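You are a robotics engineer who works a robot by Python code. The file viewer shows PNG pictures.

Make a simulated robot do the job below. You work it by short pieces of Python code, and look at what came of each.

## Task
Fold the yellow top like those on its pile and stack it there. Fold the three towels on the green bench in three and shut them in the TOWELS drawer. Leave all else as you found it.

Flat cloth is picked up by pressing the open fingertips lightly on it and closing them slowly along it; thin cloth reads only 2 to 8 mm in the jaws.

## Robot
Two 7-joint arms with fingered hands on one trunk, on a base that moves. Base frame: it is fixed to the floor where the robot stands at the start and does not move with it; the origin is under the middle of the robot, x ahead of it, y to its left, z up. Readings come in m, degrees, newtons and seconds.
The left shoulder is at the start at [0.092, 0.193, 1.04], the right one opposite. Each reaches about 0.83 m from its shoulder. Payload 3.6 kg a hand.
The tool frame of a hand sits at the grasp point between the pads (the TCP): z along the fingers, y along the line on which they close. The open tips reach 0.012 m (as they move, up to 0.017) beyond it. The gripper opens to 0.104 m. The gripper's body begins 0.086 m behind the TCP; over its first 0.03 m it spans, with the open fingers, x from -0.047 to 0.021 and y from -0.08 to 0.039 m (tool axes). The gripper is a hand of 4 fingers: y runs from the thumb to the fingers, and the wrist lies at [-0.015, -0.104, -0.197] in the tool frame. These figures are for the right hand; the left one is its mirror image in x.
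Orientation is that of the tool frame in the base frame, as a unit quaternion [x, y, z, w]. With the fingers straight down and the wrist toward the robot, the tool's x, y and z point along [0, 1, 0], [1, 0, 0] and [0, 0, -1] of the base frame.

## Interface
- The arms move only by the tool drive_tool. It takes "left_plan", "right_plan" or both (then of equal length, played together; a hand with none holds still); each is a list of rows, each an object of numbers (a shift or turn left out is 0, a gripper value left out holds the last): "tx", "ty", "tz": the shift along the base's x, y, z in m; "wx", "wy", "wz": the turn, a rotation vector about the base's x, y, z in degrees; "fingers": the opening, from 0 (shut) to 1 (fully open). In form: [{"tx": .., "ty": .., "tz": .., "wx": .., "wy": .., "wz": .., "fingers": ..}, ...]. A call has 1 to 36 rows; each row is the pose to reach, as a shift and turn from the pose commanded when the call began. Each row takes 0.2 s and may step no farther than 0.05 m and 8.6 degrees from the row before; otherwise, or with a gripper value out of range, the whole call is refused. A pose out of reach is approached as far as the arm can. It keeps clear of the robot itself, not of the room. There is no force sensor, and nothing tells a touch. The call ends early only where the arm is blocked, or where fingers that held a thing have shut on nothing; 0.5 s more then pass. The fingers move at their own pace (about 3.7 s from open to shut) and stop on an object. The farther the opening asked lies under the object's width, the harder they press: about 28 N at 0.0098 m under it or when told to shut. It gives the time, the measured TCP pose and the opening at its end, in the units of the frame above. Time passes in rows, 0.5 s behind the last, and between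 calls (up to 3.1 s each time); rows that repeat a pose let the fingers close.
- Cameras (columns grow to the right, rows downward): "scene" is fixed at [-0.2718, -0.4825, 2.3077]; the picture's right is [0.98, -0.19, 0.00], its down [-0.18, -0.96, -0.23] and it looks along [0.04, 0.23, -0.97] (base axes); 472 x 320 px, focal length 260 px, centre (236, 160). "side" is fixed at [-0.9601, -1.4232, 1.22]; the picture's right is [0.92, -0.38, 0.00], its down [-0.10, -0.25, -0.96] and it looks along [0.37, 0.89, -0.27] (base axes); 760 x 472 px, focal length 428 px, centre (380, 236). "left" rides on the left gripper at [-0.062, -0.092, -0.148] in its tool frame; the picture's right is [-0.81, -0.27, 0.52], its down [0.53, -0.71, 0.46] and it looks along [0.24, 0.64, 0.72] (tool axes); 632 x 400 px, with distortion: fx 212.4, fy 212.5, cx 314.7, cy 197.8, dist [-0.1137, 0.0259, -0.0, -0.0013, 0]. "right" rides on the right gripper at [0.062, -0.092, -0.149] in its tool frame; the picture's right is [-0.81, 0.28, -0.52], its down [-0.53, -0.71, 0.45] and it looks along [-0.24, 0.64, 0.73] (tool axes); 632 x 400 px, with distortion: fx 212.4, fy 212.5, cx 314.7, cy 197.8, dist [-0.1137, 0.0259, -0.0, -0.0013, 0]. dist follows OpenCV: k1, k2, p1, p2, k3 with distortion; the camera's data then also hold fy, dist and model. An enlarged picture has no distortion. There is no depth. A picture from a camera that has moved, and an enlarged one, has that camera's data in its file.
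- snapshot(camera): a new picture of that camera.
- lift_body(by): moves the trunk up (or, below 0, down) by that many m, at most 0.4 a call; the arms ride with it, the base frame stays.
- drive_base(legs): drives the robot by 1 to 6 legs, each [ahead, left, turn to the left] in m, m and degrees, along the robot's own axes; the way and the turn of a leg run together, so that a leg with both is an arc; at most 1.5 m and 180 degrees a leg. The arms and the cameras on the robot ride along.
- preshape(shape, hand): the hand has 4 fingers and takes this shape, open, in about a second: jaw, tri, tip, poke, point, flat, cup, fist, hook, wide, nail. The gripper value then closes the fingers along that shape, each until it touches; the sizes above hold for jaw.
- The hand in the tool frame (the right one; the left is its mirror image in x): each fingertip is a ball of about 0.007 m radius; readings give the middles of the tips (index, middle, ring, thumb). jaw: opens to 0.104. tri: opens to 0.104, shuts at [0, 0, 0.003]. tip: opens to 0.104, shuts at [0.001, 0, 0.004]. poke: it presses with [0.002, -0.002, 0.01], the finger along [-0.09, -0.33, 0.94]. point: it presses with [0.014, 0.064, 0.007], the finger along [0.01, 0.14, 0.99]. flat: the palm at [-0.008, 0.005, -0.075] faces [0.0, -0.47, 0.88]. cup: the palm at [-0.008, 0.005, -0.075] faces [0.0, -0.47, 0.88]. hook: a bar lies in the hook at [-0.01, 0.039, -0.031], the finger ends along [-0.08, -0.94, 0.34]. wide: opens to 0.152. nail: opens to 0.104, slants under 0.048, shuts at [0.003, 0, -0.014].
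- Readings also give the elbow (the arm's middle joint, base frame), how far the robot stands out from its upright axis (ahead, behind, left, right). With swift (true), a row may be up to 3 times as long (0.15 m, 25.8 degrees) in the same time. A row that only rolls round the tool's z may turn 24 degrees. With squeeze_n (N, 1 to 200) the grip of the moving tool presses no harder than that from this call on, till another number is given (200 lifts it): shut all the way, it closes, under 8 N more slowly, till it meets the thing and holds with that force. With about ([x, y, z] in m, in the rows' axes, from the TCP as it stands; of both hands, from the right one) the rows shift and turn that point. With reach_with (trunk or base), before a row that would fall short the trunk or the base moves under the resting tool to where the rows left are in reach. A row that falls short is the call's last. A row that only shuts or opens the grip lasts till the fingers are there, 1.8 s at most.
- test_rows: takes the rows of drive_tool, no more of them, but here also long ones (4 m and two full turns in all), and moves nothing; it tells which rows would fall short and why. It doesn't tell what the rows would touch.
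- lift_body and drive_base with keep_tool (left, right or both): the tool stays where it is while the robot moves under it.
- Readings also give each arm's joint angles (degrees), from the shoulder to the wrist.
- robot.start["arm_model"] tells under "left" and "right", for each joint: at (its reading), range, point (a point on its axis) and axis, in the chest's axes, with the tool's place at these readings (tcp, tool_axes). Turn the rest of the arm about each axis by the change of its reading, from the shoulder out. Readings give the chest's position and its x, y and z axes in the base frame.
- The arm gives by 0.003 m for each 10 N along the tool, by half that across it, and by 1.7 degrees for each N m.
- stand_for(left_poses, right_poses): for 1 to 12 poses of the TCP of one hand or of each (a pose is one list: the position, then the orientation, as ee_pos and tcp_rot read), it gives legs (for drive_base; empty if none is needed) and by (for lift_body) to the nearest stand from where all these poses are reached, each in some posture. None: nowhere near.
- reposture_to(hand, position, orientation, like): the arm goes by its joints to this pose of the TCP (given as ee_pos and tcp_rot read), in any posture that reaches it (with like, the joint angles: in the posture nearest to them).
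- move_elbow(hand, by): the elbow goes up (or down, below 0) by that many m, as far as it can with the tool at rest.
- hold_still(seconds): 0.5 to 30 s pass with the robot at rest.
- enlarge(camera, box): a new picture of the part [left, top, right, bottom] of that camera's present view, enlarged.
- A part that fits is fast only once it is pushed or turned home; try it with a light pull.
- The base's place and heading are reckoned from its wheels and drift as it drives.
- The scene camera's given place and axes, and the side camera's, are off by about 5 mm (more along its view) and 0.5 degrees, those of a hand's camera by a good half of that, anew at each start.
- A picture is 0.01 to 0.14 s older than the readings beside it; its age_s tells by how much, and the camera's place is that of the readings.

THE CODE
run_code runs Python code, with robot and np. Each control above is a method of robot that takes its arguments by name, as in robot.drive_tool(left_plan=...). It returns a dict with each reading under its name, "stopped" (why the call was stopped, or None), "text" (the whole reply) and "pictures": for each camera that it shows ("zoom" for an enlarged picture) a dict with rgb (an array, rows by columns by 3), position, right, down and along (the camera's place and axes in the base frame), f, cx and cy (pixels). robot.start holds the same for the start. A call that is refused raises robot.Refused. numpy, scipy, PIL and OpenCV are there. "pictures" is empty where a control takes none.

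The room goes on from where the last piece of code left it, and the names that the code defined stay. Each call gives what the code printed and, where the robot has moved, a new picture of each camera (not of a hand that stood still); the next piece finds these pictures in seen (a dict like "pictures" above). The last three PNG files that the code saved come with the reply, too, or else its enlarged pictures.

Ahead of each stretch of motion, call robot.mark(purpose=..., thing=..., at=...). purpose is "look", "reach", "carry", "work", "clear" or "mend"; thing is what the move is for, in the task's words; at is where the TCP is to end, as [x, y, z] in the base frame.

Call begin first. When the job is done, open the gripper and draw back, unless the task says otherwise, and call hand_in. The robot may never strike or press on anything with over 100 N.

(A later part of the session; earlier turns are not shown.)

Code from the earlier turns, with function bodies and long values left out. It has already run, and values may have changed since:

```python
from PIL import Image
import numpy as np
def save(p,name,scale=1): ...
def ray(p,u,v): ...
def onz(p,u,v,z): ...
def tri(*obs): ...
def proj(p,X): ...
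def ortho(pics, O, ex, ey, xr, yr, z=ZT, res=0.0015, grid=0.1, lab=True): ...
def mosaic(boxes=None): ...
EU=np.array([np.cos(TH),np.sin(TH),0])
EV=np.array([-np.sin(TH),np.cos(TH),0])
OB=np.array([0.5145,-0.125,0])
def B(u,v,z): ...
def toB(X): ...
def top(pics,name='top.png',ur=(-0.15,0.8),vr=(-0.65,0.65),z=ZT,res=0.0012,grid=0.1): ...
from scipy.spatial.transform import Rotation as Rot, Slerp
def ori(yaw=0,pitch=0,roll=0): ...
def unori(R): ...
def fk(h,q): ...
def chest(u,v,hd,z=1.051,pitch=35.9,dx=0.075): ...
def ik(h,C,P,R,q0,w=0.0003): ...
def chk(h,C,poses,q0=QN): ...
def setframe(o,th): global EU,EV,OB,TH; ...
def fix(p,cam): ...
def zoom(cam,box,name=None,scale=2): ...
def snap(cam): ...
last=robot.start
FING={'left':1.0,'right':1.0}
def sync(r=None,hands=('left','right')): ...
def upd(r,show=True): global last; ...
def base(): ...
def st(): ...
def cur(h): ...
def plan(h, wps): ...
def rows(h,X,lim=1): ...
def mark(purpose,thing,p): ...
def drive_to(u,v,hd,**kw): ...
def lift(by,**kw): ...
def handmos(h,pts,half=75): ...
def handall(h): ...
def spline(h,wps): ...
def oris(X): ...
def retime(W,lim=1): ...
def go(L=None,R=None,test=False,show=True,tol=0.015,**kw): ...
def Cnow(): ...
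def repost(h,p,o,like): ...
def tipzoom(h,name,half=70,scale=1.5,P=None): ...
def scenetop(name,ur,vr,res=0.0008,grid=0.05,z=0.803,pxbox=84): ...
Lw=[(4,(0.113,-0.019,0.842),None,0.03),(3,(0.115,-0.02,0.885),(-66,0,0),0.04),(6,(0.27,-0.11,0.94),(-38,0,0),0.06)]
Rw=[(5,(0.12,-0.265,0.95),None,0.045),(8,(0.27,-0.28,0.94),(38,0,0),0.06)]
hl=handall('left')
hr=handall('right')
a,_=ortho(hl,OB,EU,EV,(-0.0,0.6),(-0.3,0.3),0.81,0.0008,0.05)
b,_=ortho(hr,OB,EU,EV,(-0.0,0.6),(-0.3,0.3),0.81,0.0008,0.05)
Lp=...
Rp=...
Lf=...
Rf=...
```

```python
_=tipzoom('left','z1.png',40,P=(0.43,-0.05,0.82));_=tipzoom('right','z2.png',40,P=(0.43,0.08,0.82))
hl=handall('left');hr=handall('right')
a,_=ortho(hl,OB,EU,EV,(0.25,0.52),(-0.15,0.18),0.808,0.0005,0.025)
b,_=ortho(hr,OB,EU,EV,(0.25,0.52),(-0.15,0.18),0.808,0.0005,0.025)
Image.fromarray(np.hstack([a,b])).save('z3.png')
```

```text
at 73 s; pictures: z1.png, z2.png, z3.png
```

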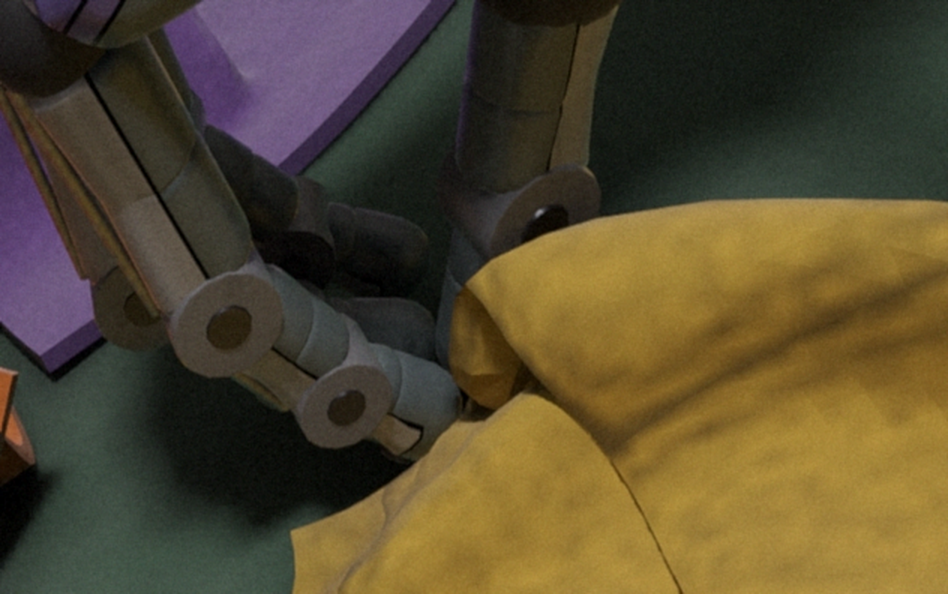

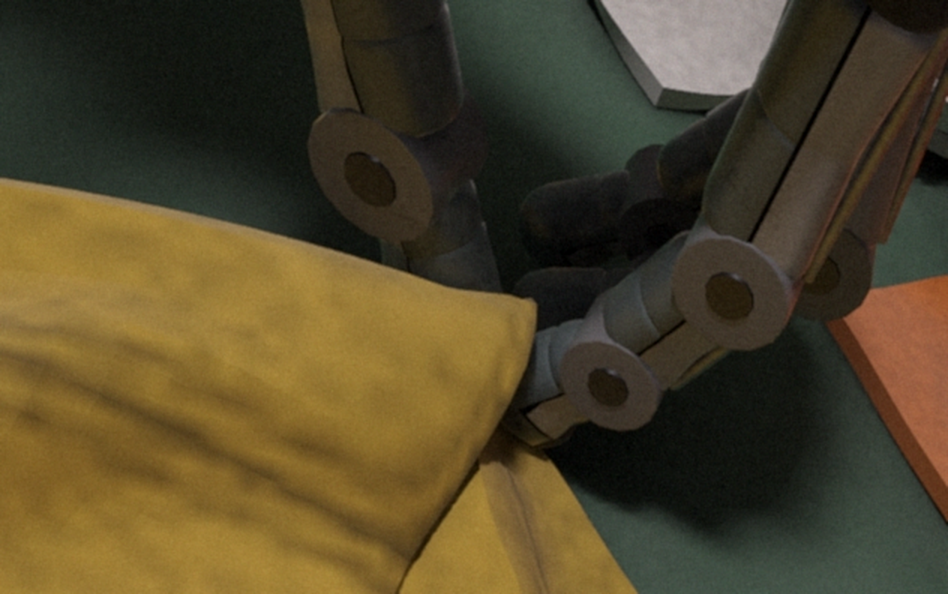

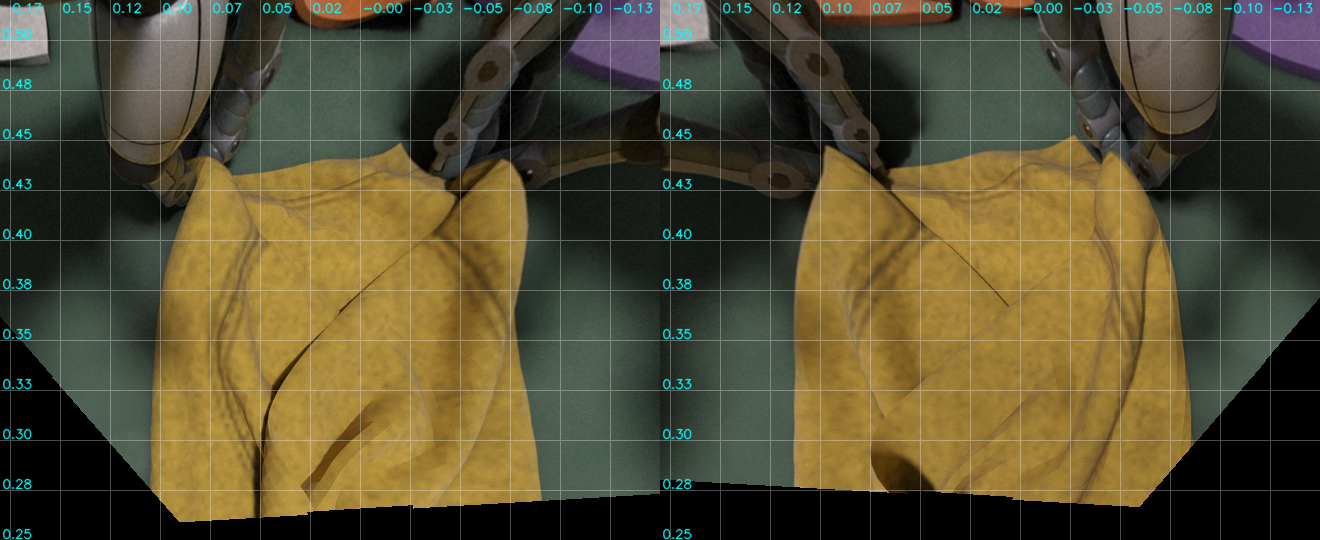

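```python
mark('mend','yellow top',(0.425,0.072,0.86))
Lw=[(5,(0.436,0.092,0.816),None,0.03),(4,(0.435,0.085,0.86),(-30,-3,0),0.05),(2,(0.428,0.075,0.862),(-25,-5,0))]
Rw=[(5,(0.442,-0.061,0.816),None,0.03),(4,(0.44,-0.054,0.86),(30,-3,0),0.05),(2,(0.432,-0.044,0.862),(25,-5,0))]
go(Lw,Rw,test=True)
go(Lw,Rw)
hl=handall('left');hr=handall('right')
a,_=ortho(hl,OB,EU,EV,(0.25,0.52),(-0.15,0.18),0.808,0.0005,0.02)
b,_=ortho(hr,OB,EU,EV,(0.25,0.52),(-0.15,0.18),0.808,0.0005,0.02)
Image.fromarray(np.hstack([a,b])).save('z3.png')
```

```text
11 rows: every row is in reach
left fingertips at the last pose, as now bent (base frame): [[0.931, 0.011, 0.857], [0.935, 0.029, 0.858], [0.936, 0.046, 0.862], [0.918, 0.02, 0.863]]
right fingertips at the last pose, as now bent (base frame): [[0.95, -0.087, 0.857], [0.959, -0.101, 0.857], [0.965, -0.118, 0.861], [0.943, -0.1, 0.86]]
t 75.4 stopped None base [-0.263  0.022  0.03 ] chest [-0.206  0.022  1.165] pitch 29.2 out [0.77, 0.26, 0.33, 0.34]
  left [0.4285 0.0748 0.8629] [-24.8  -5.    0.3] gap 0.0491 dev mm [ 0.5 -0.2  0.9] q [105  17 -78  56  66 -57  15] el [0.11 0.28 1.08]
  right [ 0.4322 -0.0445  0.8622] [25.1 -4.5 -0. ] gap 0.0489 dev mm [ 0.2 -0.5  0.2] q [102  18 -73  55  64 -58  12] el [ 0.11 -0.24  1.08]
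at 75 s; pictures: scene, right, left, side, z3.png
```

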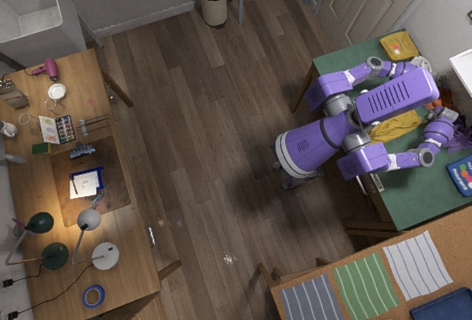

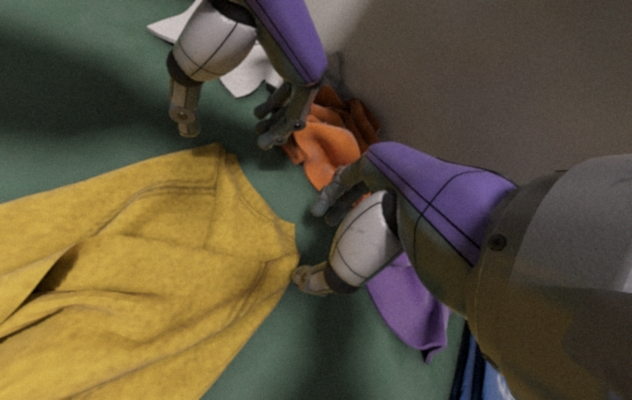

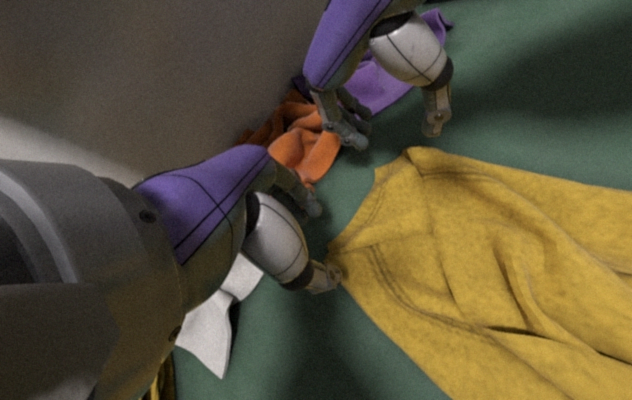

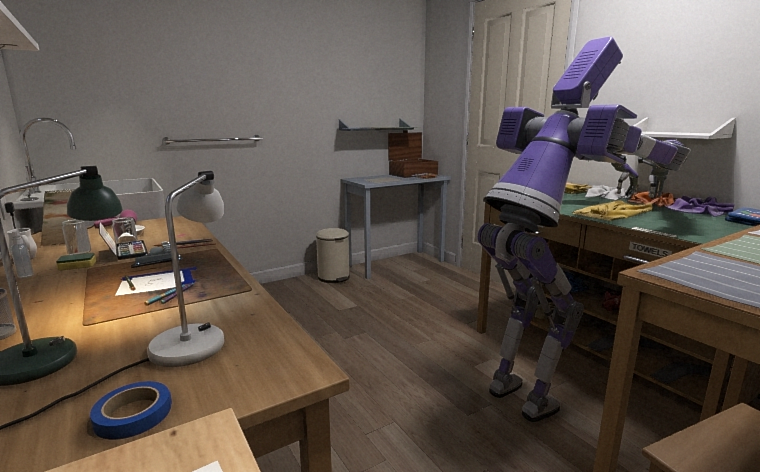

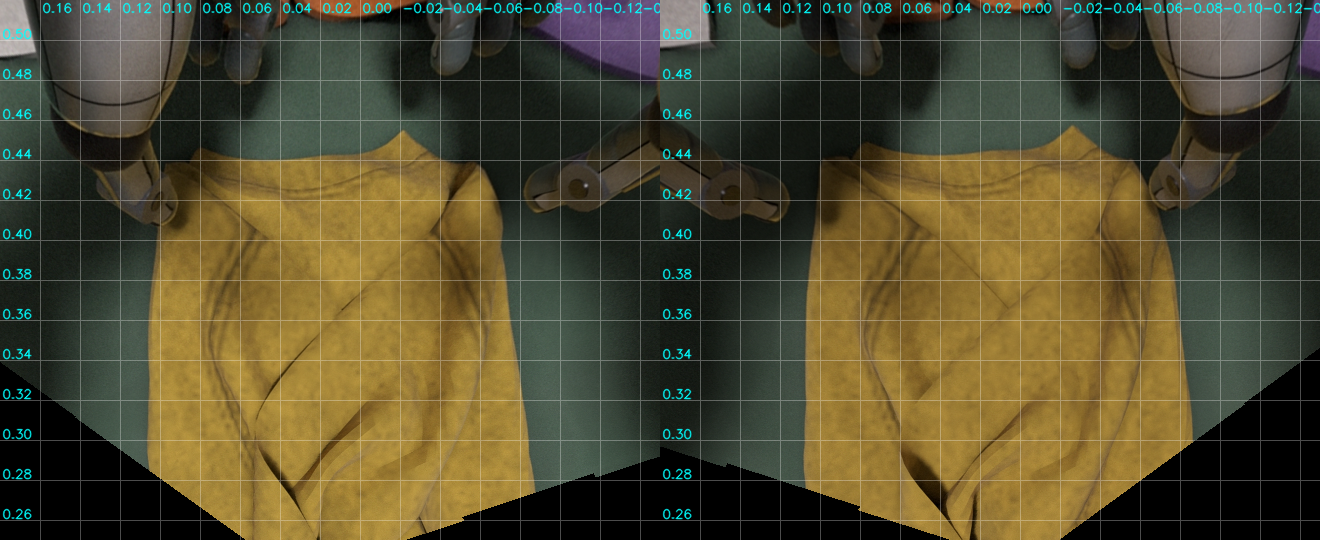

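```python
Lw=[(3,(0.426,0.073,0.822)),(1,(0.426,0.073,0.8125)),(8,(0.411,0.080,0.8115),(-25,-2,0),0.0),(1,)]
Rw=[(3,(0.429,-0.036,0.822)),(1,(0.429,-0.036,0.8125)),(8,(0.414,-0.043,0.8115),(25,-2,0),0.0),(1,)]
go(Lw,Rw,test=True)
go(Lw,Rw)
print(last['left_fingertips'],last['right_fingertips'])
_=tipzoom('left','z1.png',40,P=(0.415,-0.043,0.82));_=tipzoom('right','z2.png',40,P=(0.41,0.08,0.82))
```

```text
13 rows: every row is in reach
left fingertips at the last pose, as now bent (base frame): [[0.935, 0.008, 0.807], [0.94, 0.025, 0.807], [0.944, 0.041, 0.811], [0.874, 0.031, 0.81]]
right fingertips at the last pose, as now bent (base frame): [[0.952, -0.075, 0.806], [0.962, -0.089, 0.806], [0.973, -0.102, 0.81], [0.903, -0.118, 0.81]]
t 78.4 stopped None base [-0.263  0.022  0.03 ] chest [-0.206  0.022  1.165] pitch 29.1 out [0.73, 0.26, 0.35, 0.35]
  left [0.4109 0.0793 0.8127] [-24.9  -2.1   0.1] gap 0.013 dev mm [-0.1 -0.7  1.2] q [ 99  21 -80  63  60 -50  21] el [0.1  0.3  1.06]
  right [ 0.4136 -0.0423  0.8134] [25.3 -1.8  0.1] gap 0.0132 dev mm [-0.4  0.7  1.9] q [ 96  21 -74  62  58 -52  17] el [ 0.09 -0.26  1.04]
[[-0.005, 0.0123, 0.0034], [0.0107, 0.0122, 0.0031], [0.0271, 0.0103, 0.0005], [-0.0018, -0.0032, -0.0006]] [[0.0057, 0.0139, 0.0036], [-0.0107, 0.013, 0.0032], [-0.0268, 0.0101, 0.0001], [0.0021, -0.0042, 0.0]]
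at 78 s; pictures: scene, right, left, side, z1.png, z2.png
```

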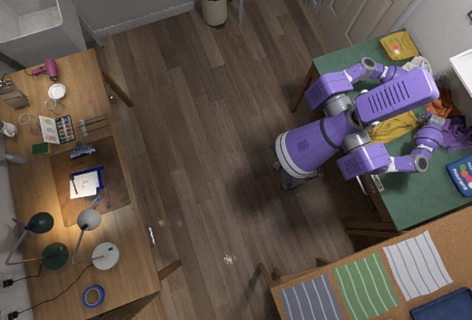

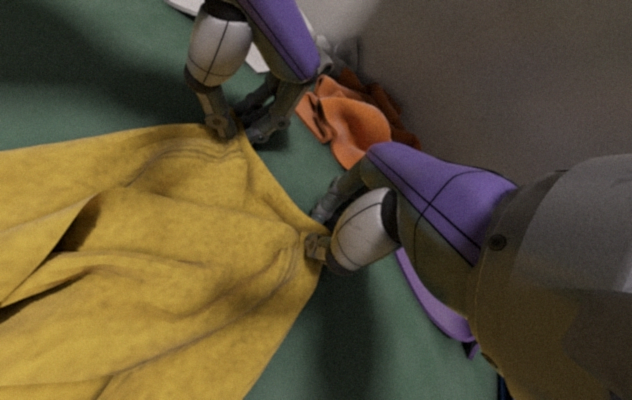

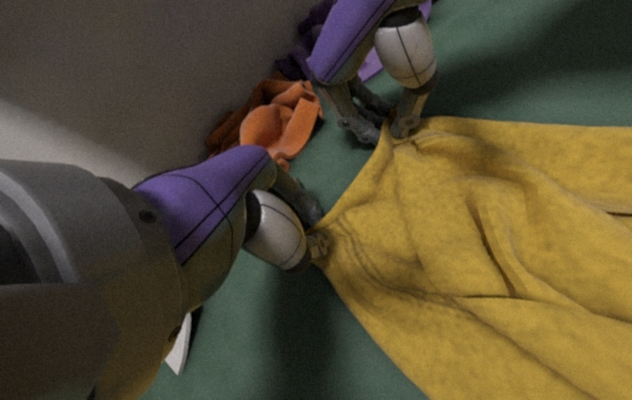

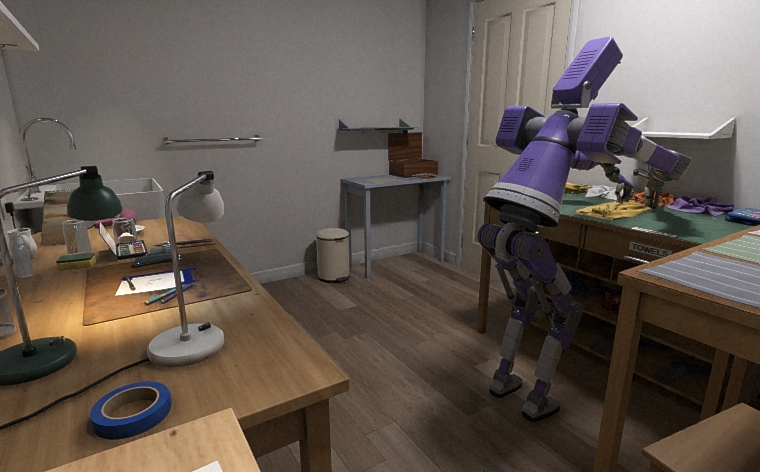

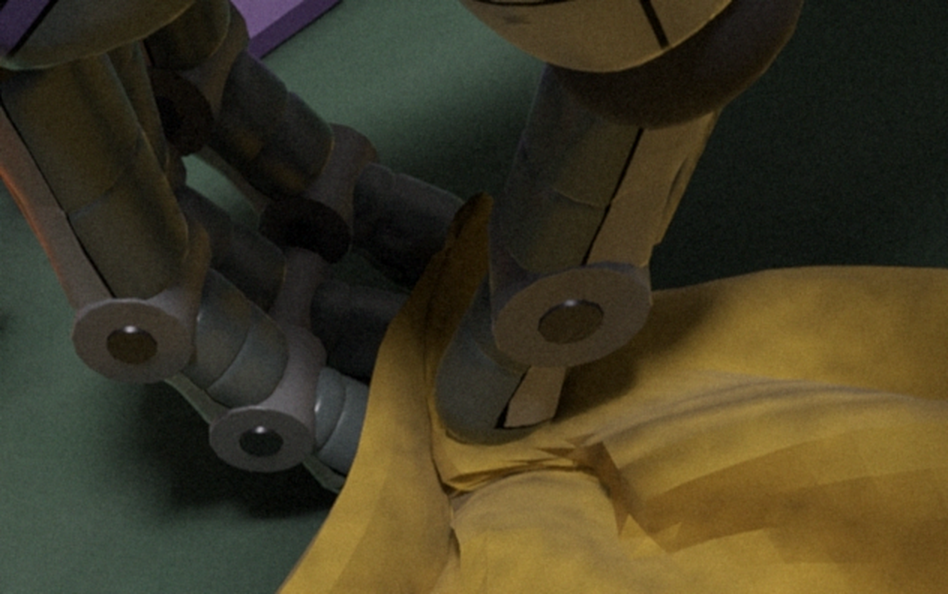

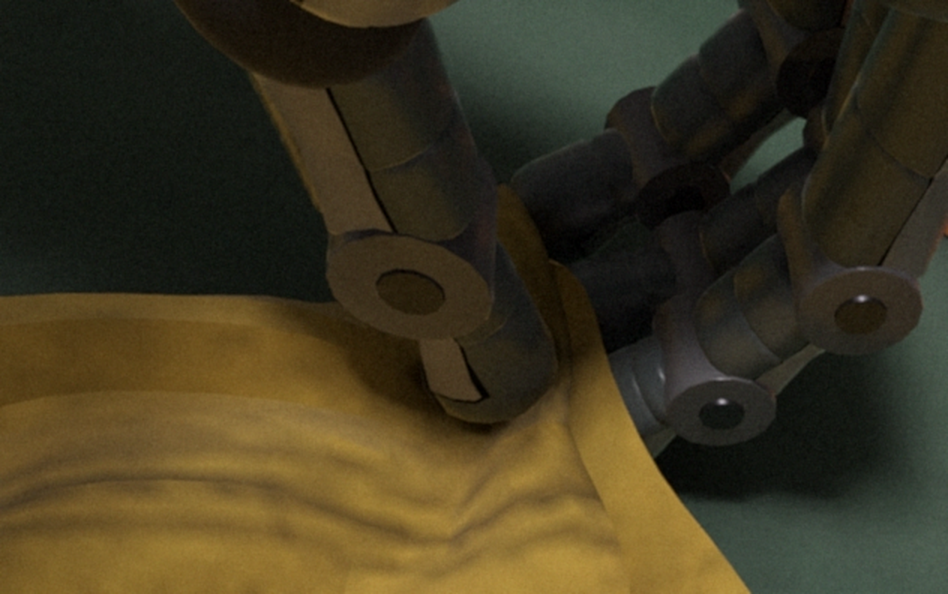

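```python
def tilt(o,deg,axis=None):
    axis=EV if axis is None else axis
    return tuple(unori(Rot.from_rotvec(-np.radians(deg)*np.asarray(axis))*ori(*o)))
mark('work','yellow top',(0.085,0.067,0.845))
Lw=[(3,(0.395,0.081,0.87),tilt((-25,0,0),5)),(4,(0.32,0.08,0.945),tilt((-25,0,0),20))]
Rw=[(3,(0.398,-0.045,0.87),tilt((25,0,0),5)),(4,(0.323,-0.052,0.945),tilt((25,0,0),20))]
go(Lw,Rw)
drive_to(-0.385,0.015,0)
Lw=[(4,(0.125,0.069,0.90),tilt((-25,0,0),36)),(4,(0.088,0.067,0.848),tilt((-25,0,0),45))]
Rw=[(4,(0.128,-0.064,0.90),tilt((25,0,0),36)),(4,(0.091,-0.066,0.848),tilt((25,0,0),45))]
go(Lw,Rw,test=True)
_=zoom('side',[560,160,700,250],'z1.png',1.3)
```

```text
t 80.3 stopped None base [-0.263  0.022  0.03 ] chest [-0.206  0.022  1.165] pitch 29.1 out [0.63, 0.26, 0.45, 0.46]
  left [0.3193 0.0784 0.9458] [-26.5  18.6   8.5] gap 0.0054 dev mm [-0.7 -1.6  0.8] q [100  42 -77 116  29 -64  53] el [0.05 0.4  1.08]
  right [ 0.3224 -0.0509  0.9453] [26.7 18.1 -8.7] gap 0.0089 dev mm [-0.6  1.1  0.3] q [ 95  43 -72 116  30 -64  48] el [ 0.04 -0.37  1.06]
t 82.2 stopped None base [-0.383  0.015  0.13 ] chest [-0.33   0.013  1.165] pitch 29.1 out [0.62, 0.26, 0.45, 0.46]
  left [0.1955 0.0689 0.9462] [-26.4  18.4   8.7] gap 0.0046 dev mm [0. 0. 0.] q [100  42 -77 116  29 -65  53] el [-0.07  0.39  1.08]
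  right [ 0.1976 -0.0608  0.9451] [26.5 17.9 -8.6] gap 0.0084 dev mm [0. 0. 0.] q [ 95  43 -71 116  31 -64  47] el [-0.08 -0.37  1.06]
8 rows: every row is in reach
left fingertips at the last pose, as now bent (base frame): [[0.602, -0.053, 0.851], [0.602, -0.036, 0.854], [0.598, -0.019, 0.858], [0.589, -0.046, 0.844]]
right fingertips at the last pose, as now bent (base frame): [[0.624, -0.162, 0.852], [0.63, -0.178, 0.855], [0.631, -0.194, 0.859], [0.613, -0.175, 0.844]]
at 83 s; pictures: scene, right, left, side, z1.png
```

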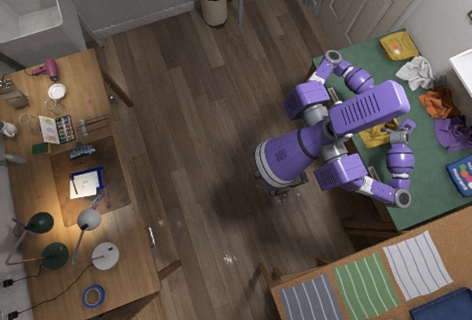

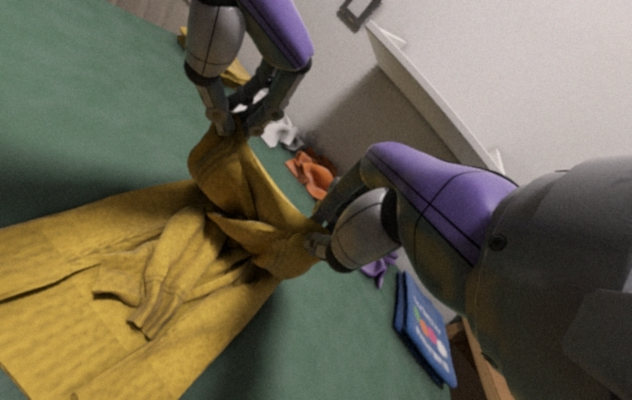

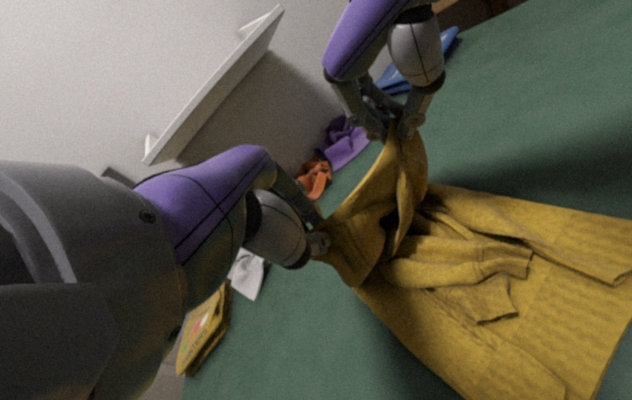

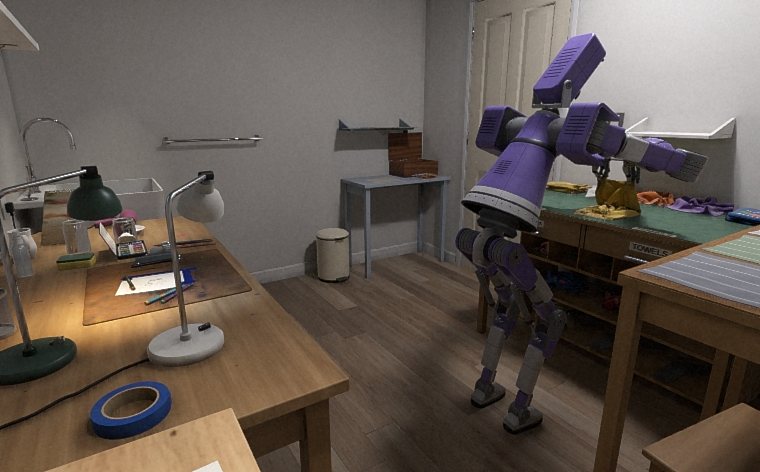

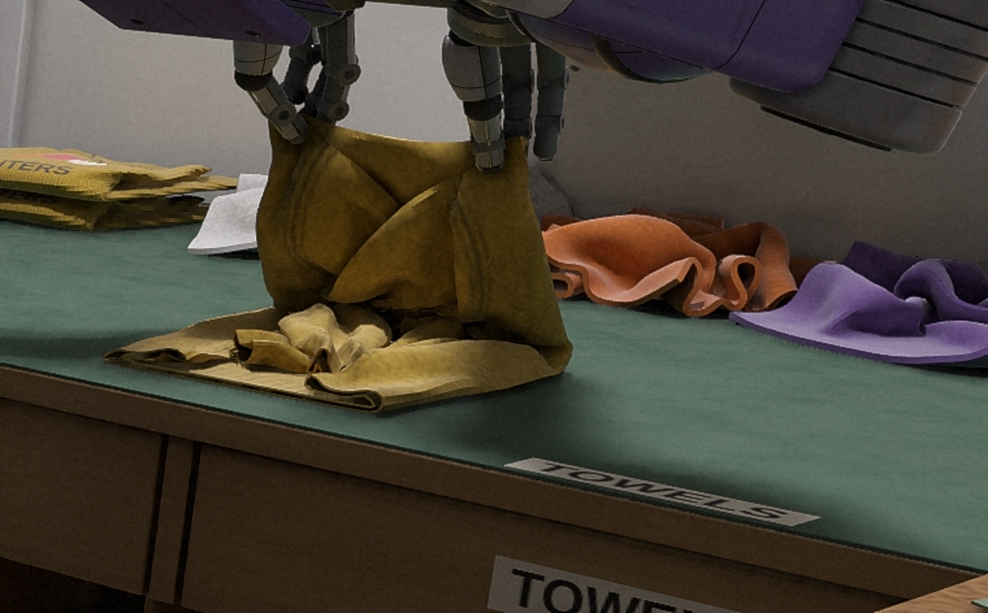

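```python
def both(ur,vr,z,res=0.0006,grid=0.02,name='z3.png',hs=('left','right')):
    P={h:handall(h) for h in hs}
    Image.fromarray(np.hstack([ortho(P[h],OB,EU,EV,ur,vr,z,res,grid)[0] for h in hs])).save(name);return P
_=both((-0.02,0.3),(-0.18,0.18),0.805,name='z1.png')
go(Lw,Rw)
_=both((-0.02,0.3),(-0.18,0.18),0.805,name='z2.png')
_=zoom('side',[570,175,680,240],'z3.png',1.3)
```

```text
t 84.5 stopped None base [-0.384  0.015  0.13 ] chest [-0.33   0.013  1.164] pitch 29.2 out [0.5, 0.26, 0.46, 0.48]
  left [0.088  0.0659 0.8488] [-33.5  40.   22.5] gap 0.0046 dev mm [ 0.  -1.1  0.8] q [ 71  46 -91 129 -40 -70  75] el [-0.15  0.41  0.98]
  right [ 0.0899 -0.0641  0.8481] [ 33.6  39.8 -22.5] gap 0.0081 dev mm [-1.1  1.9  0.1] q [ 62  50 -80 130 -40 -62  72] el [-0.19 -0.4   0.97]
at 85 s; pictures: scene, right, left, side, z1.png, z2.png, z3.png
```

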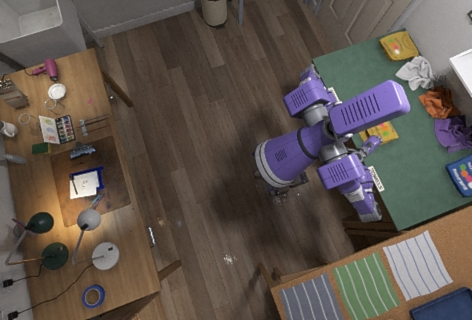

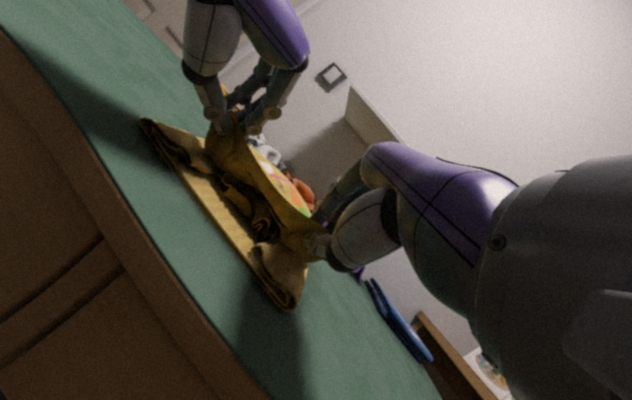

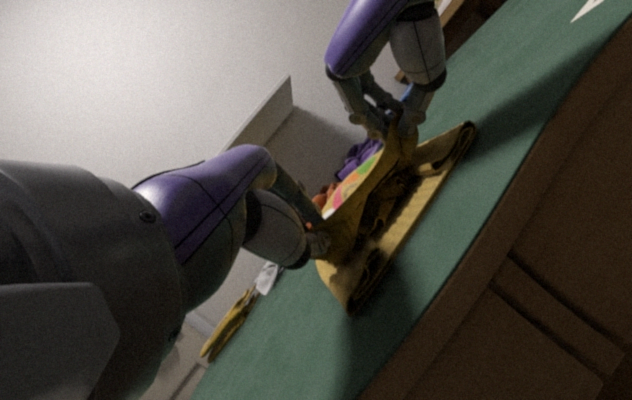

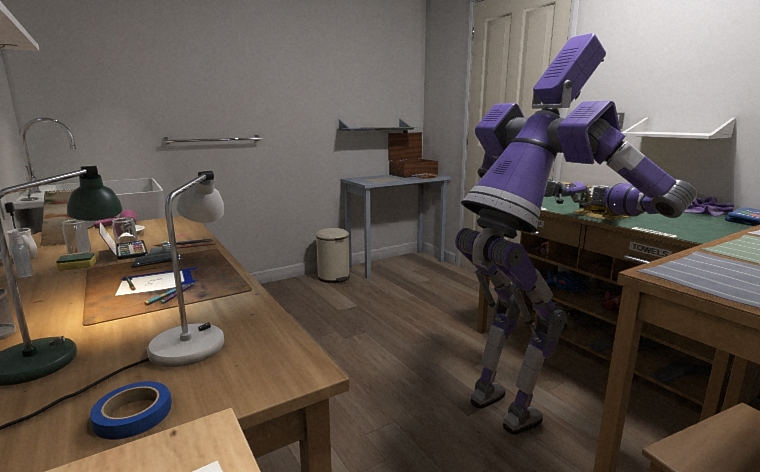

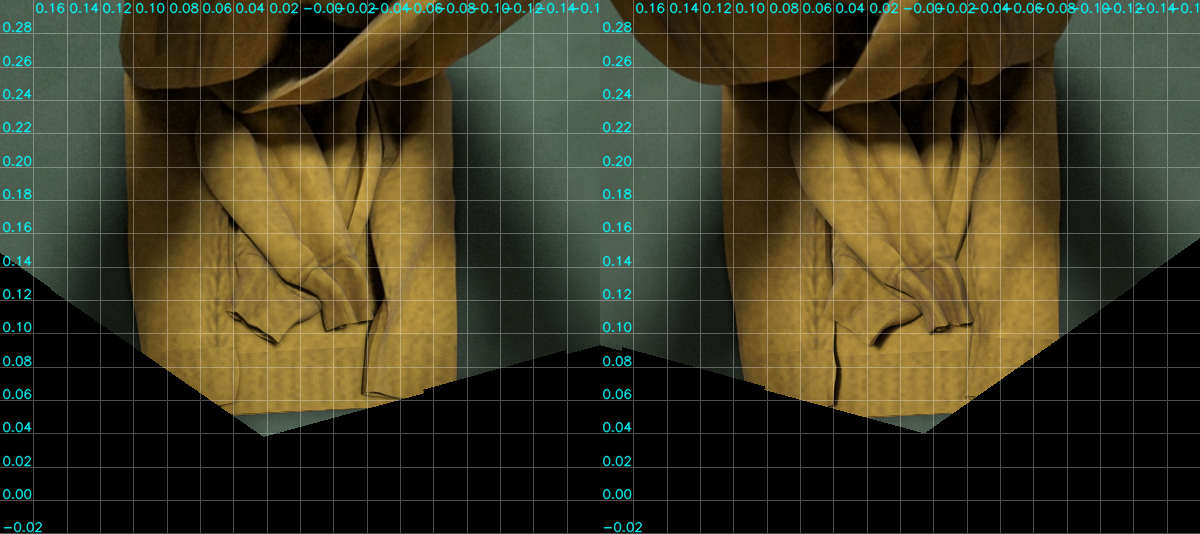

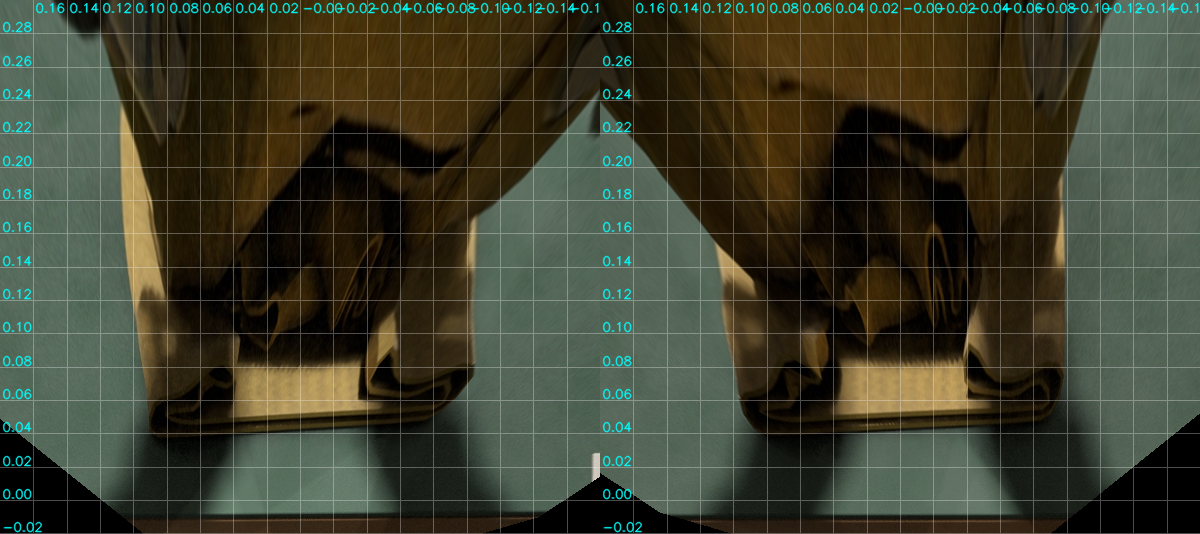

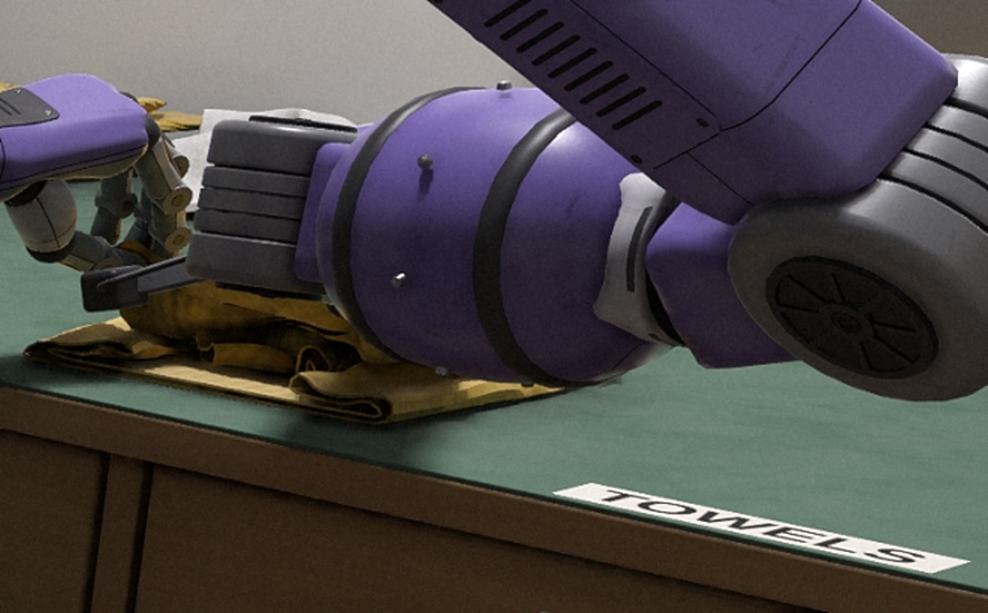

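```python
mark('clear','yellow top',(0.03,0.09,0.92))
oL=tilt((-25,0,0),45);oR=tilt((25,0,0),45)
Lw=[(2,(0.078,0.068,0.836),oL),(4,(0.076,0.069,0.838),oL,0.024),(3,(0.03,0.072,0.846),tilt((-25,0,0),40),0.034),(5,(0.03,0.08,0.92),(-25,8,0),0.05)]
Rw=[(2,(0.086,-0.064,0.836),oR),(4,(0.084,-0.065,0.838),oR,0.024),(3,(0.036,-0.07,0.846),tilt((25,0,0),40),0.034),(5,(0.04,-0.12,0.92),(40,8,0),0.05)]
go(Lw,Rw,test=True)
go(Lw,Rw)
_=both((-0.02,0.3),(-0.18,0.18),0.82,name='z1.png')
_=scenetop('z2.png',(-0.02,0.35),(-0.2,0.2),z=0.82,res=0.0006)
_=zoom('side',[570,175,680,240],'z3.png',1.3)
```

```text
15 rows: left hand would fall short: row 12, 13, 14, 15 (row 12: joint 4 at its end (1 is at the shoulder); short by 0.003 m and 1.0 degrees; another posture of the arm reaches the last pose; with reach_with the robot looks for a place from which the rows are in reach)
right hand would fall short: row 13, 14 (row 13: joint 4 at its end (1 is at the shoulder); short by 0.021 m and 8.0 degrees; another posture of the arm reaches the last pose; with reach_with the robot looks for a place from which the rows are in reach)
left fingertips at the last pose, as now bent (base frame): [[0.543, -0.05, 0.916], [0.544, -0.033, 0.917], [0.543, -0.015, 0.919], [0.528, -0.043, 0.918]]
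right fingertips at the last pose, as now bent (base frame): [[0.579, -0.221, 0.917], [0.59, -0.235, 0.917], [0.599, -0.249, 0.92], [0.571, -0.237, 0.919]]
!! time_s: 88.0
left_ee_pos: [0.5323, -0.046, 0.8676]
left_tcp_rot: [0.774, 0.581, 0.221, 0.121]
left_finger_gap: 0.0405
left_shape: jaw
left_fingertips: [[-0.0064, 0.0286, 0.0043], [0.0107, 0.0281, 0.0043], [0.028, 0.028, 0.0013], [-0.0004, -0.0285, 0.0031]]
left_joint angles: [72.9, 49.9, -86.5, 143.8, -16.0, -77.3, 66.0]
left_elbow: [0.289, 0.268, 0.995]
left hand out of reach, approached as far as the arm can: row 12 (row 12: joint 4 at its end (1 is at the shoulder); short by 0.003 m and 1.0 degrees)
right_ee_pos: [0.5673, -0.2046, 0.8699]
right_tcp_rot: [0.405, 0.881, 0.162, 0.183]
right_finger_gap: 0.0405
right_shape: jaw
right_fingertips: [[0.0052, 0.0272, 0.0035], [-0.0104, 0.0278, 0.0
t 88.0 stopped None base [-0.384  0.015  0.13 ] chest [-0.33   0.013  1.165] pitch 29.1 out [0.47, 0.26, 0.48, 0.52]
  left [0.0308 0.0749 0.8676] [-28.9  26.4  13. ] gap 0.0405 dev mm [  0.8  -5.1 -52.4] q [ 73  50 -86 144 -16 -77  66] el [-0.16  0.43  1.  ]
  right [ 0.0387 -0.0873  0.8699] [ 33.8  25.7 -12.3] gap 0.0405 dev mm [ -1.3  32.7 -50.1] q [ 69  62 -78 144 -10 -60  63] el [-0.2  -0.44  1.03]
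Traceback (most recent call last):
  File "code36", line 7, in <module>
    go(Lw,Rw)
    ~~^^^^^^^
  File "code11", line 37, in go
    print('!!',r['text'][:700]);st();sync(r,X.keys());raise RuntimeError('stopped')
                                                      ^^^^^^^^^^^^^^^^^^^^^^^^^^^^^
RuntimeError: stopped
at 88 s; pictures: scene, right, left, side
```

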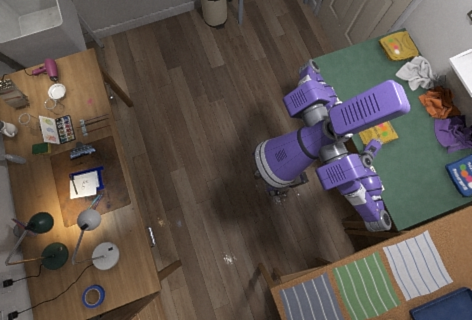

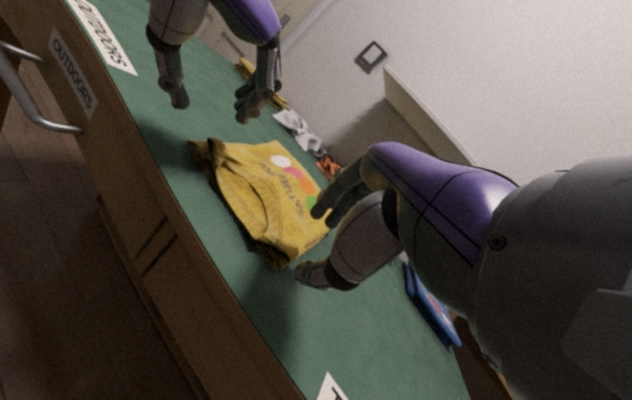

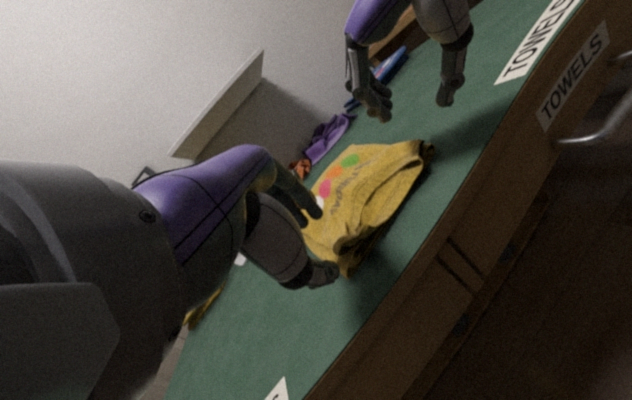

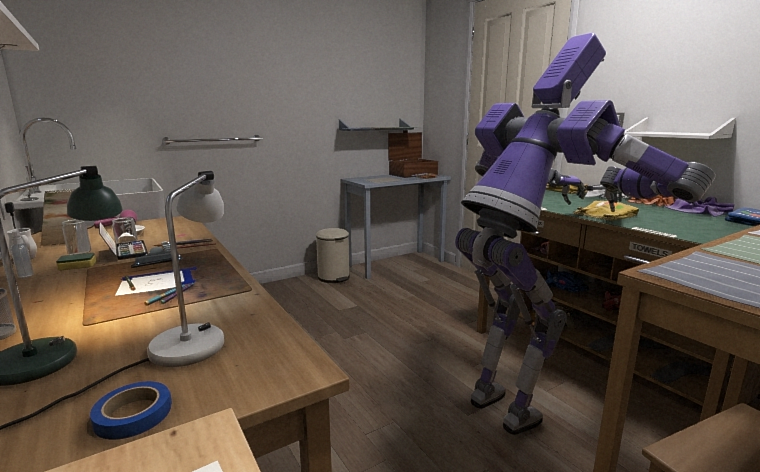

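```python
FING['left']=FING['right']=0.0405/0.104
_go=go
def ok(L=None,R=None,quiet=False,**kw):
    lim=3 if kw.get('swift') else 1
    X=retime({h:w for h,w in(('left',L),('right',R)) if w is not None},lim);n=len(next(iter(X.values())))
    idx=np.unique(np.round(np.linspace(0,n-1,min(n,36))).astype(int))
    t=robot.test_rows(**{h+'_plan':rows(h,X[h][idx],50) for h in X})['text']
    good='every row is in reach' in t
    if not quiet or not good: print(n,'rows:','\n'.join(l for l in t.split('\n') if 'fingertips at' not in l))
    return good
def go(L=None,R=None,force=False,**kw):
    if not force and not ok(L,R,quiet=True,**kw): raise RuntimeError('not moved: rows fall short')
    return _go(L,R,**kw)
_=scenetop('z2.png',(-0.02,0.35),(-0.2,0.2),z=0.82,res=0.0006)
_=zoom('side',[570,185,650,230],'z3.png',1.3)
a=tipzoom('left',None,75,P=(0.12,0.0,0.82));b=tipzoom('right',None,75,P=(0.12,0.0,0.82))
Image.fromarray(np.hstack([a['rgb'],b['rgb']])).save('z1.png')
```

```text
at 88 s; pictures: z2.png, z3.png, z1.png
```

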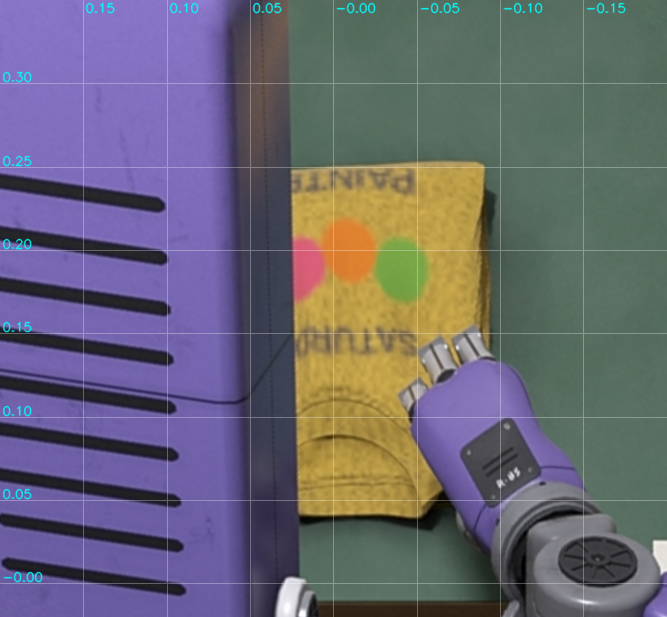

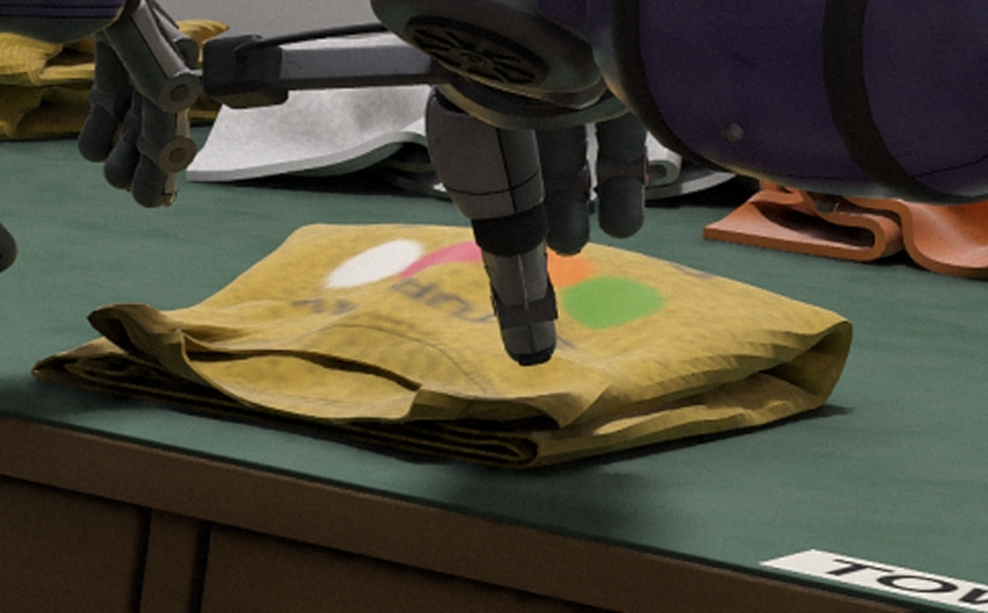

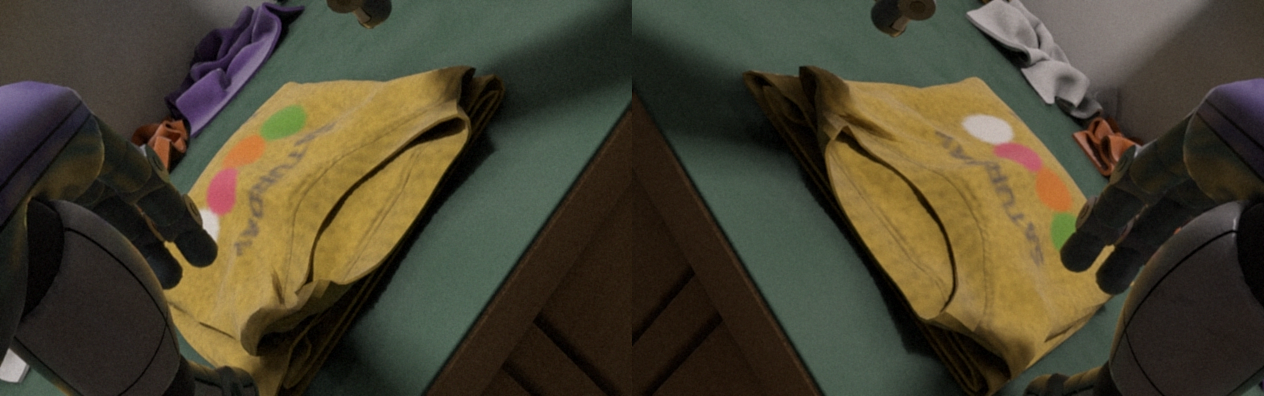

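```python
sz=zoom('side',[570,185,650,230])
for n,obs in dict(hemL=[(b,113,73),(sz,33/1.3,372/1.3)],shL=[(b,171,67),(a,250,352),(sz,90/1.3,315/1.3)],hemR=[(a,500,80),(sz,535/1.3,462/1.3)],shR=[(a,474,68),(sz,578/1.3,428/1.3)],foldL=[(b,976-632,77),(sz,300/1.3,226/1.3)],foldR=[(a,290,82),(sz,850/1.3,322/1.3)]).items():
    X,e=tri(*obs);print(n,toB(X),e)
print('hemL',toB(onz(b,113,73,0.806)),'hemR',toB(onz(a,500,80,0.808)))
def C2(u,v,hd,lvl=0.12):
    z=np.interp(lvl,[0,0.12],[1.051,1.164]);p=np.interp(lvl,[0,0.12],[35.9,29.2]);dx=np.interp(lvl,[0,0.12],[0.074,0.056]);return chest(u,v,hd,z,p,dx)
C=C2(-0.43,0.10,0)
chk('left',C,[(0.06,0.065,0.816,-20,20),(0.12,0.11,0.9,-65,10),(0.235,0.15,0.83,-105,20)],last['left_joint angles'])
chk('right',C,[(0.065,-0.055,0.816,35,20),(0.035,0.03,0.9,-5,10),(0.115,0.15,0.83,-40,20)],last['right_joint angles'])
C=C2(-0.25,-0.15,45)
chk('left',C,[(0.11,0.16,0.816,65,0)],last['left_joint angles'])
chk('right',C,[(0.24,0.16,0.816,115,0)],last['right_joint angles'])
C=C2(-0.17,0.47,0,0)
chk('left',C,[(0.5,0.535,1.06,-25,0),(0.63,0.535,0.875,-25,0),(0.63,0.535,0.875,-25,15)],last['left_joint angles'])
```

```text
hemL [0.0527 0.0953 0.8009] [0.0003, 0.0003]
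shL [0.0594 0.0793 0.8244] [0.0002, 0.0006, 0.0008]
hemR [ 0.0578 -0.0887  0.8058] [0.0017, 0.0017]
shR [ 0.0713 -0.0928  0.8146] [0.0005, 0.0005]
foldL [0.2314 0.1075 0.8345] [0.0017, 0.0017]
foldR [ 0.2387 -0.0913  0.8324] [0.0005, 0.0005]
hemL [0.0464 0.0894 0.806 ] hemR [ 0.0574 -0.0885  0.808 ]
left (0.06, 0.065, 0.816, -20, 20) err 0.000 0.0 [ 75  29 -81 117  -2 -71  70] elbow [-0.15  0.42  0.96]
left (0.12, 0.11, 0.9, -65, 10) err 0.000 0.1 [ 83  32 -53  97  73 -62 -16] elbow [-0.12  0.44  1.01]
left (0.235, 0.15, 0.83, -105, 20) err 0.012 14.8 [ 100    5  -44   11   97  -79 -108] elbow [-0.05  0.3   1.07]
right (0.065, -0.055, 0.816, 35, 20) err 0.000 0.0 [ 82  67 -85 119  16 -24  56] elbow [-0.24 -0.37  1.07]
right (0.035, 0.03, 0.9, -5, 10) err 0.000 0.0 [  91   37  -78  134   21 -102   87] elbow [-0.12 -0.26  1.03]
right (0.115, 0.15, 0.83, -40, 20) err 0.001 1.8 [  97   -4  -97   79   21 -112  119] elbow [-0.07 -0.04  1.04]
left (0.11, 0.16, 0.816, 65, 0) err 0.000 0.0 [  77   10  -72  105   11 -110   89] elbow [-0.19  0.22  0.95]
right (0.24, 0.16, 0.816, 115, 0) err 0.000 0.1 [ 77  36 -48  82  79 -69 -42] elbow [ 0.2  -0.2   0.99]
left (0.5, 0.535, 1.06, -25, 0) err 0.000 0.1 [128  13 -42  63  55 -97  11] elbow [0.23 0.72 1.07]
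left (0.63, 0.535, 0.875, -25, 0) err 0.005 5.3 [124  -1 -55  14  64 -55 -14] elbow [0.23 0.63 1.05]
left (0.63, 0.535, 0.875, -25, 15) err 0.000 0.0 [114  12 -55  42  59 -50  -2] elbow [0.23 0.7  0.99]
at 88 s; pictures: 303_zoom.png
```

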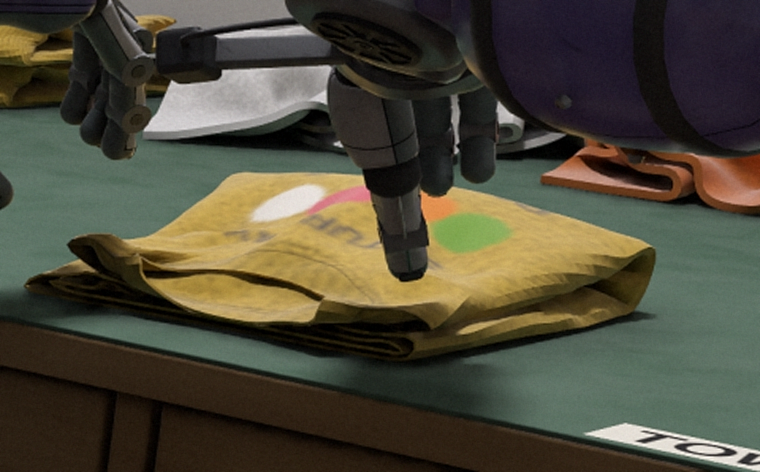

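```python
c=(0.15,0.005)
for h,y0,y1,cend in [('right',-45,135,c),('right',-60,120,c),('right',135,-45,c),('right',120,-60,c),('right',-50,130,(0.15,0.12)),('left',45,-135,c),('left',60,-120,c),('left',-120,60,c),('left',-130,50,(0.17,0.2)),('left',-110,70,(0.17,0.25))]:
    w=[(6,(c[0],c[1],0.92),(y0*0.6,0,0),0.104),(4,(c[0],c[1],0.83),(y0,0,0)),(28,(cend[0],cend[1],0.83),(y1,0,0))]
    other=[(6,(0.1,0.42,0.98),(-20,0,0))] if h=='right' else [(6,(0.1,-0.40,0.98),(20,0,0))]
    print(h,y0,y1,cend,end=' ')
    try: ok(*( (other,w) if h=='right' else (w,other)))
    except Exception as e: print(e)
```

```text
right -45 135 (0.15, 0.005) 46 rows: left hand would fall short: row 1, 2, 3, 4, 5, 6, 7 (row 1: joint 4 at its end (1 is at the shoulder); short by 0.033 m and 3.0 degrees; another posture of the arm reaches the last pose; with reach_with the robot looks for a place from which the rows are in reach)
right -60 120 (0.15, 0.005) 47 rows: left hand would fall short: row 1, 2, 3, 4, 5, 6, 7 (row 1: joint 4 at its end (1 is at the shoulder); short by 0.029 m and 2.0 degrees; another posture of the arm reaches the last pose; with reach_with the robot looks for a place from which the rows are in reach)
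right 135 -45 (0.15, 0.005) 49 rows: left hand would fall short: row 1, 2, 3, 4, 5, 6, 7 (row 1: joint 4 at its end (1 is at the shoulder); short by 0.045 m and 4.0 degrees; another posture of the arm reaches the last pose; with reach_with the robot looks for a place from which the rows are in reach)
right 120 -60 (0.15, 0.005) 49 rows: left hand would fall short: row 1, 2, 3, 4, 5, 6, 7 (row 1: joint 4 at its end (1 is at the shoulder); short by 0.044 m and 3.0 degrees; another posture of the arm reaches the last pose; with reach_with the robot looks for a place from which the rows are in reach)
right -50 130 (0.15, 0.12) 46 rows: left hand would fall short: row 1, 2, 3, 4, 5, 6, 7 (row 1: joint 4 at its end (1 is at the shoulder); short by 0.032 m and 3.0 degrees; another posture of the arm reaches the last pose; with reach_with the robot looks for a place from which the rows are in reach)
left 45 -135 (0.15, 0.005) 45 rows: right hand would fall short: row 1, 2 (row 1: joint 4 at its end (1 is at the shoulder); short by 0.035 m and 3.0 degrees; another posture of the arm reaches the last pose; with reach_with the robot looks for a place from which the rows are in reach)
left 60 -120 (0.15, 0.005) 46 rows: right hand would fall short: row 1, 2 (row 1: joint 4 at its end (1 is at the shoulder); short by 0.033 m and 3.0 degrees; another posture of the arm reaches the last pose; with reach_with the robot looks for a place from which the rows are in reach)
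left -120 60 (0.15, 0.005) 48 rows: right hand would fall short: row 1, 2 (row 1: joint 4 at its end (1 is at the shoulder); short by 0.047 m and 4.0 degrees; another posture of the arm reaches the last pose; with reach_with the robot looks for a place from which the rows are in reach)
left -130 50 (0.17, 0.2) 49 rows: right hand would fall short: row 1, 2 (row 1: joint 4 at its end (1 is at the shoulder); short by 0.044 m and 4.0 degrees; another posture of the arm reaches the last pose; with reach_with the robot looks for a place from which the rows are in reach)
left -110 70 (0.17, 0.25) 47 rows: right hand would fall short: row 1, 2 (row 1: joint 4 at its end (1 is at the shoulder); short by 0.048 m and 4.0 degrees; another posture of the arm reaches the last pose; with reach_with the robot looks for a place from which the rows are in reach)
at 88 s; pictures: scene, side
```

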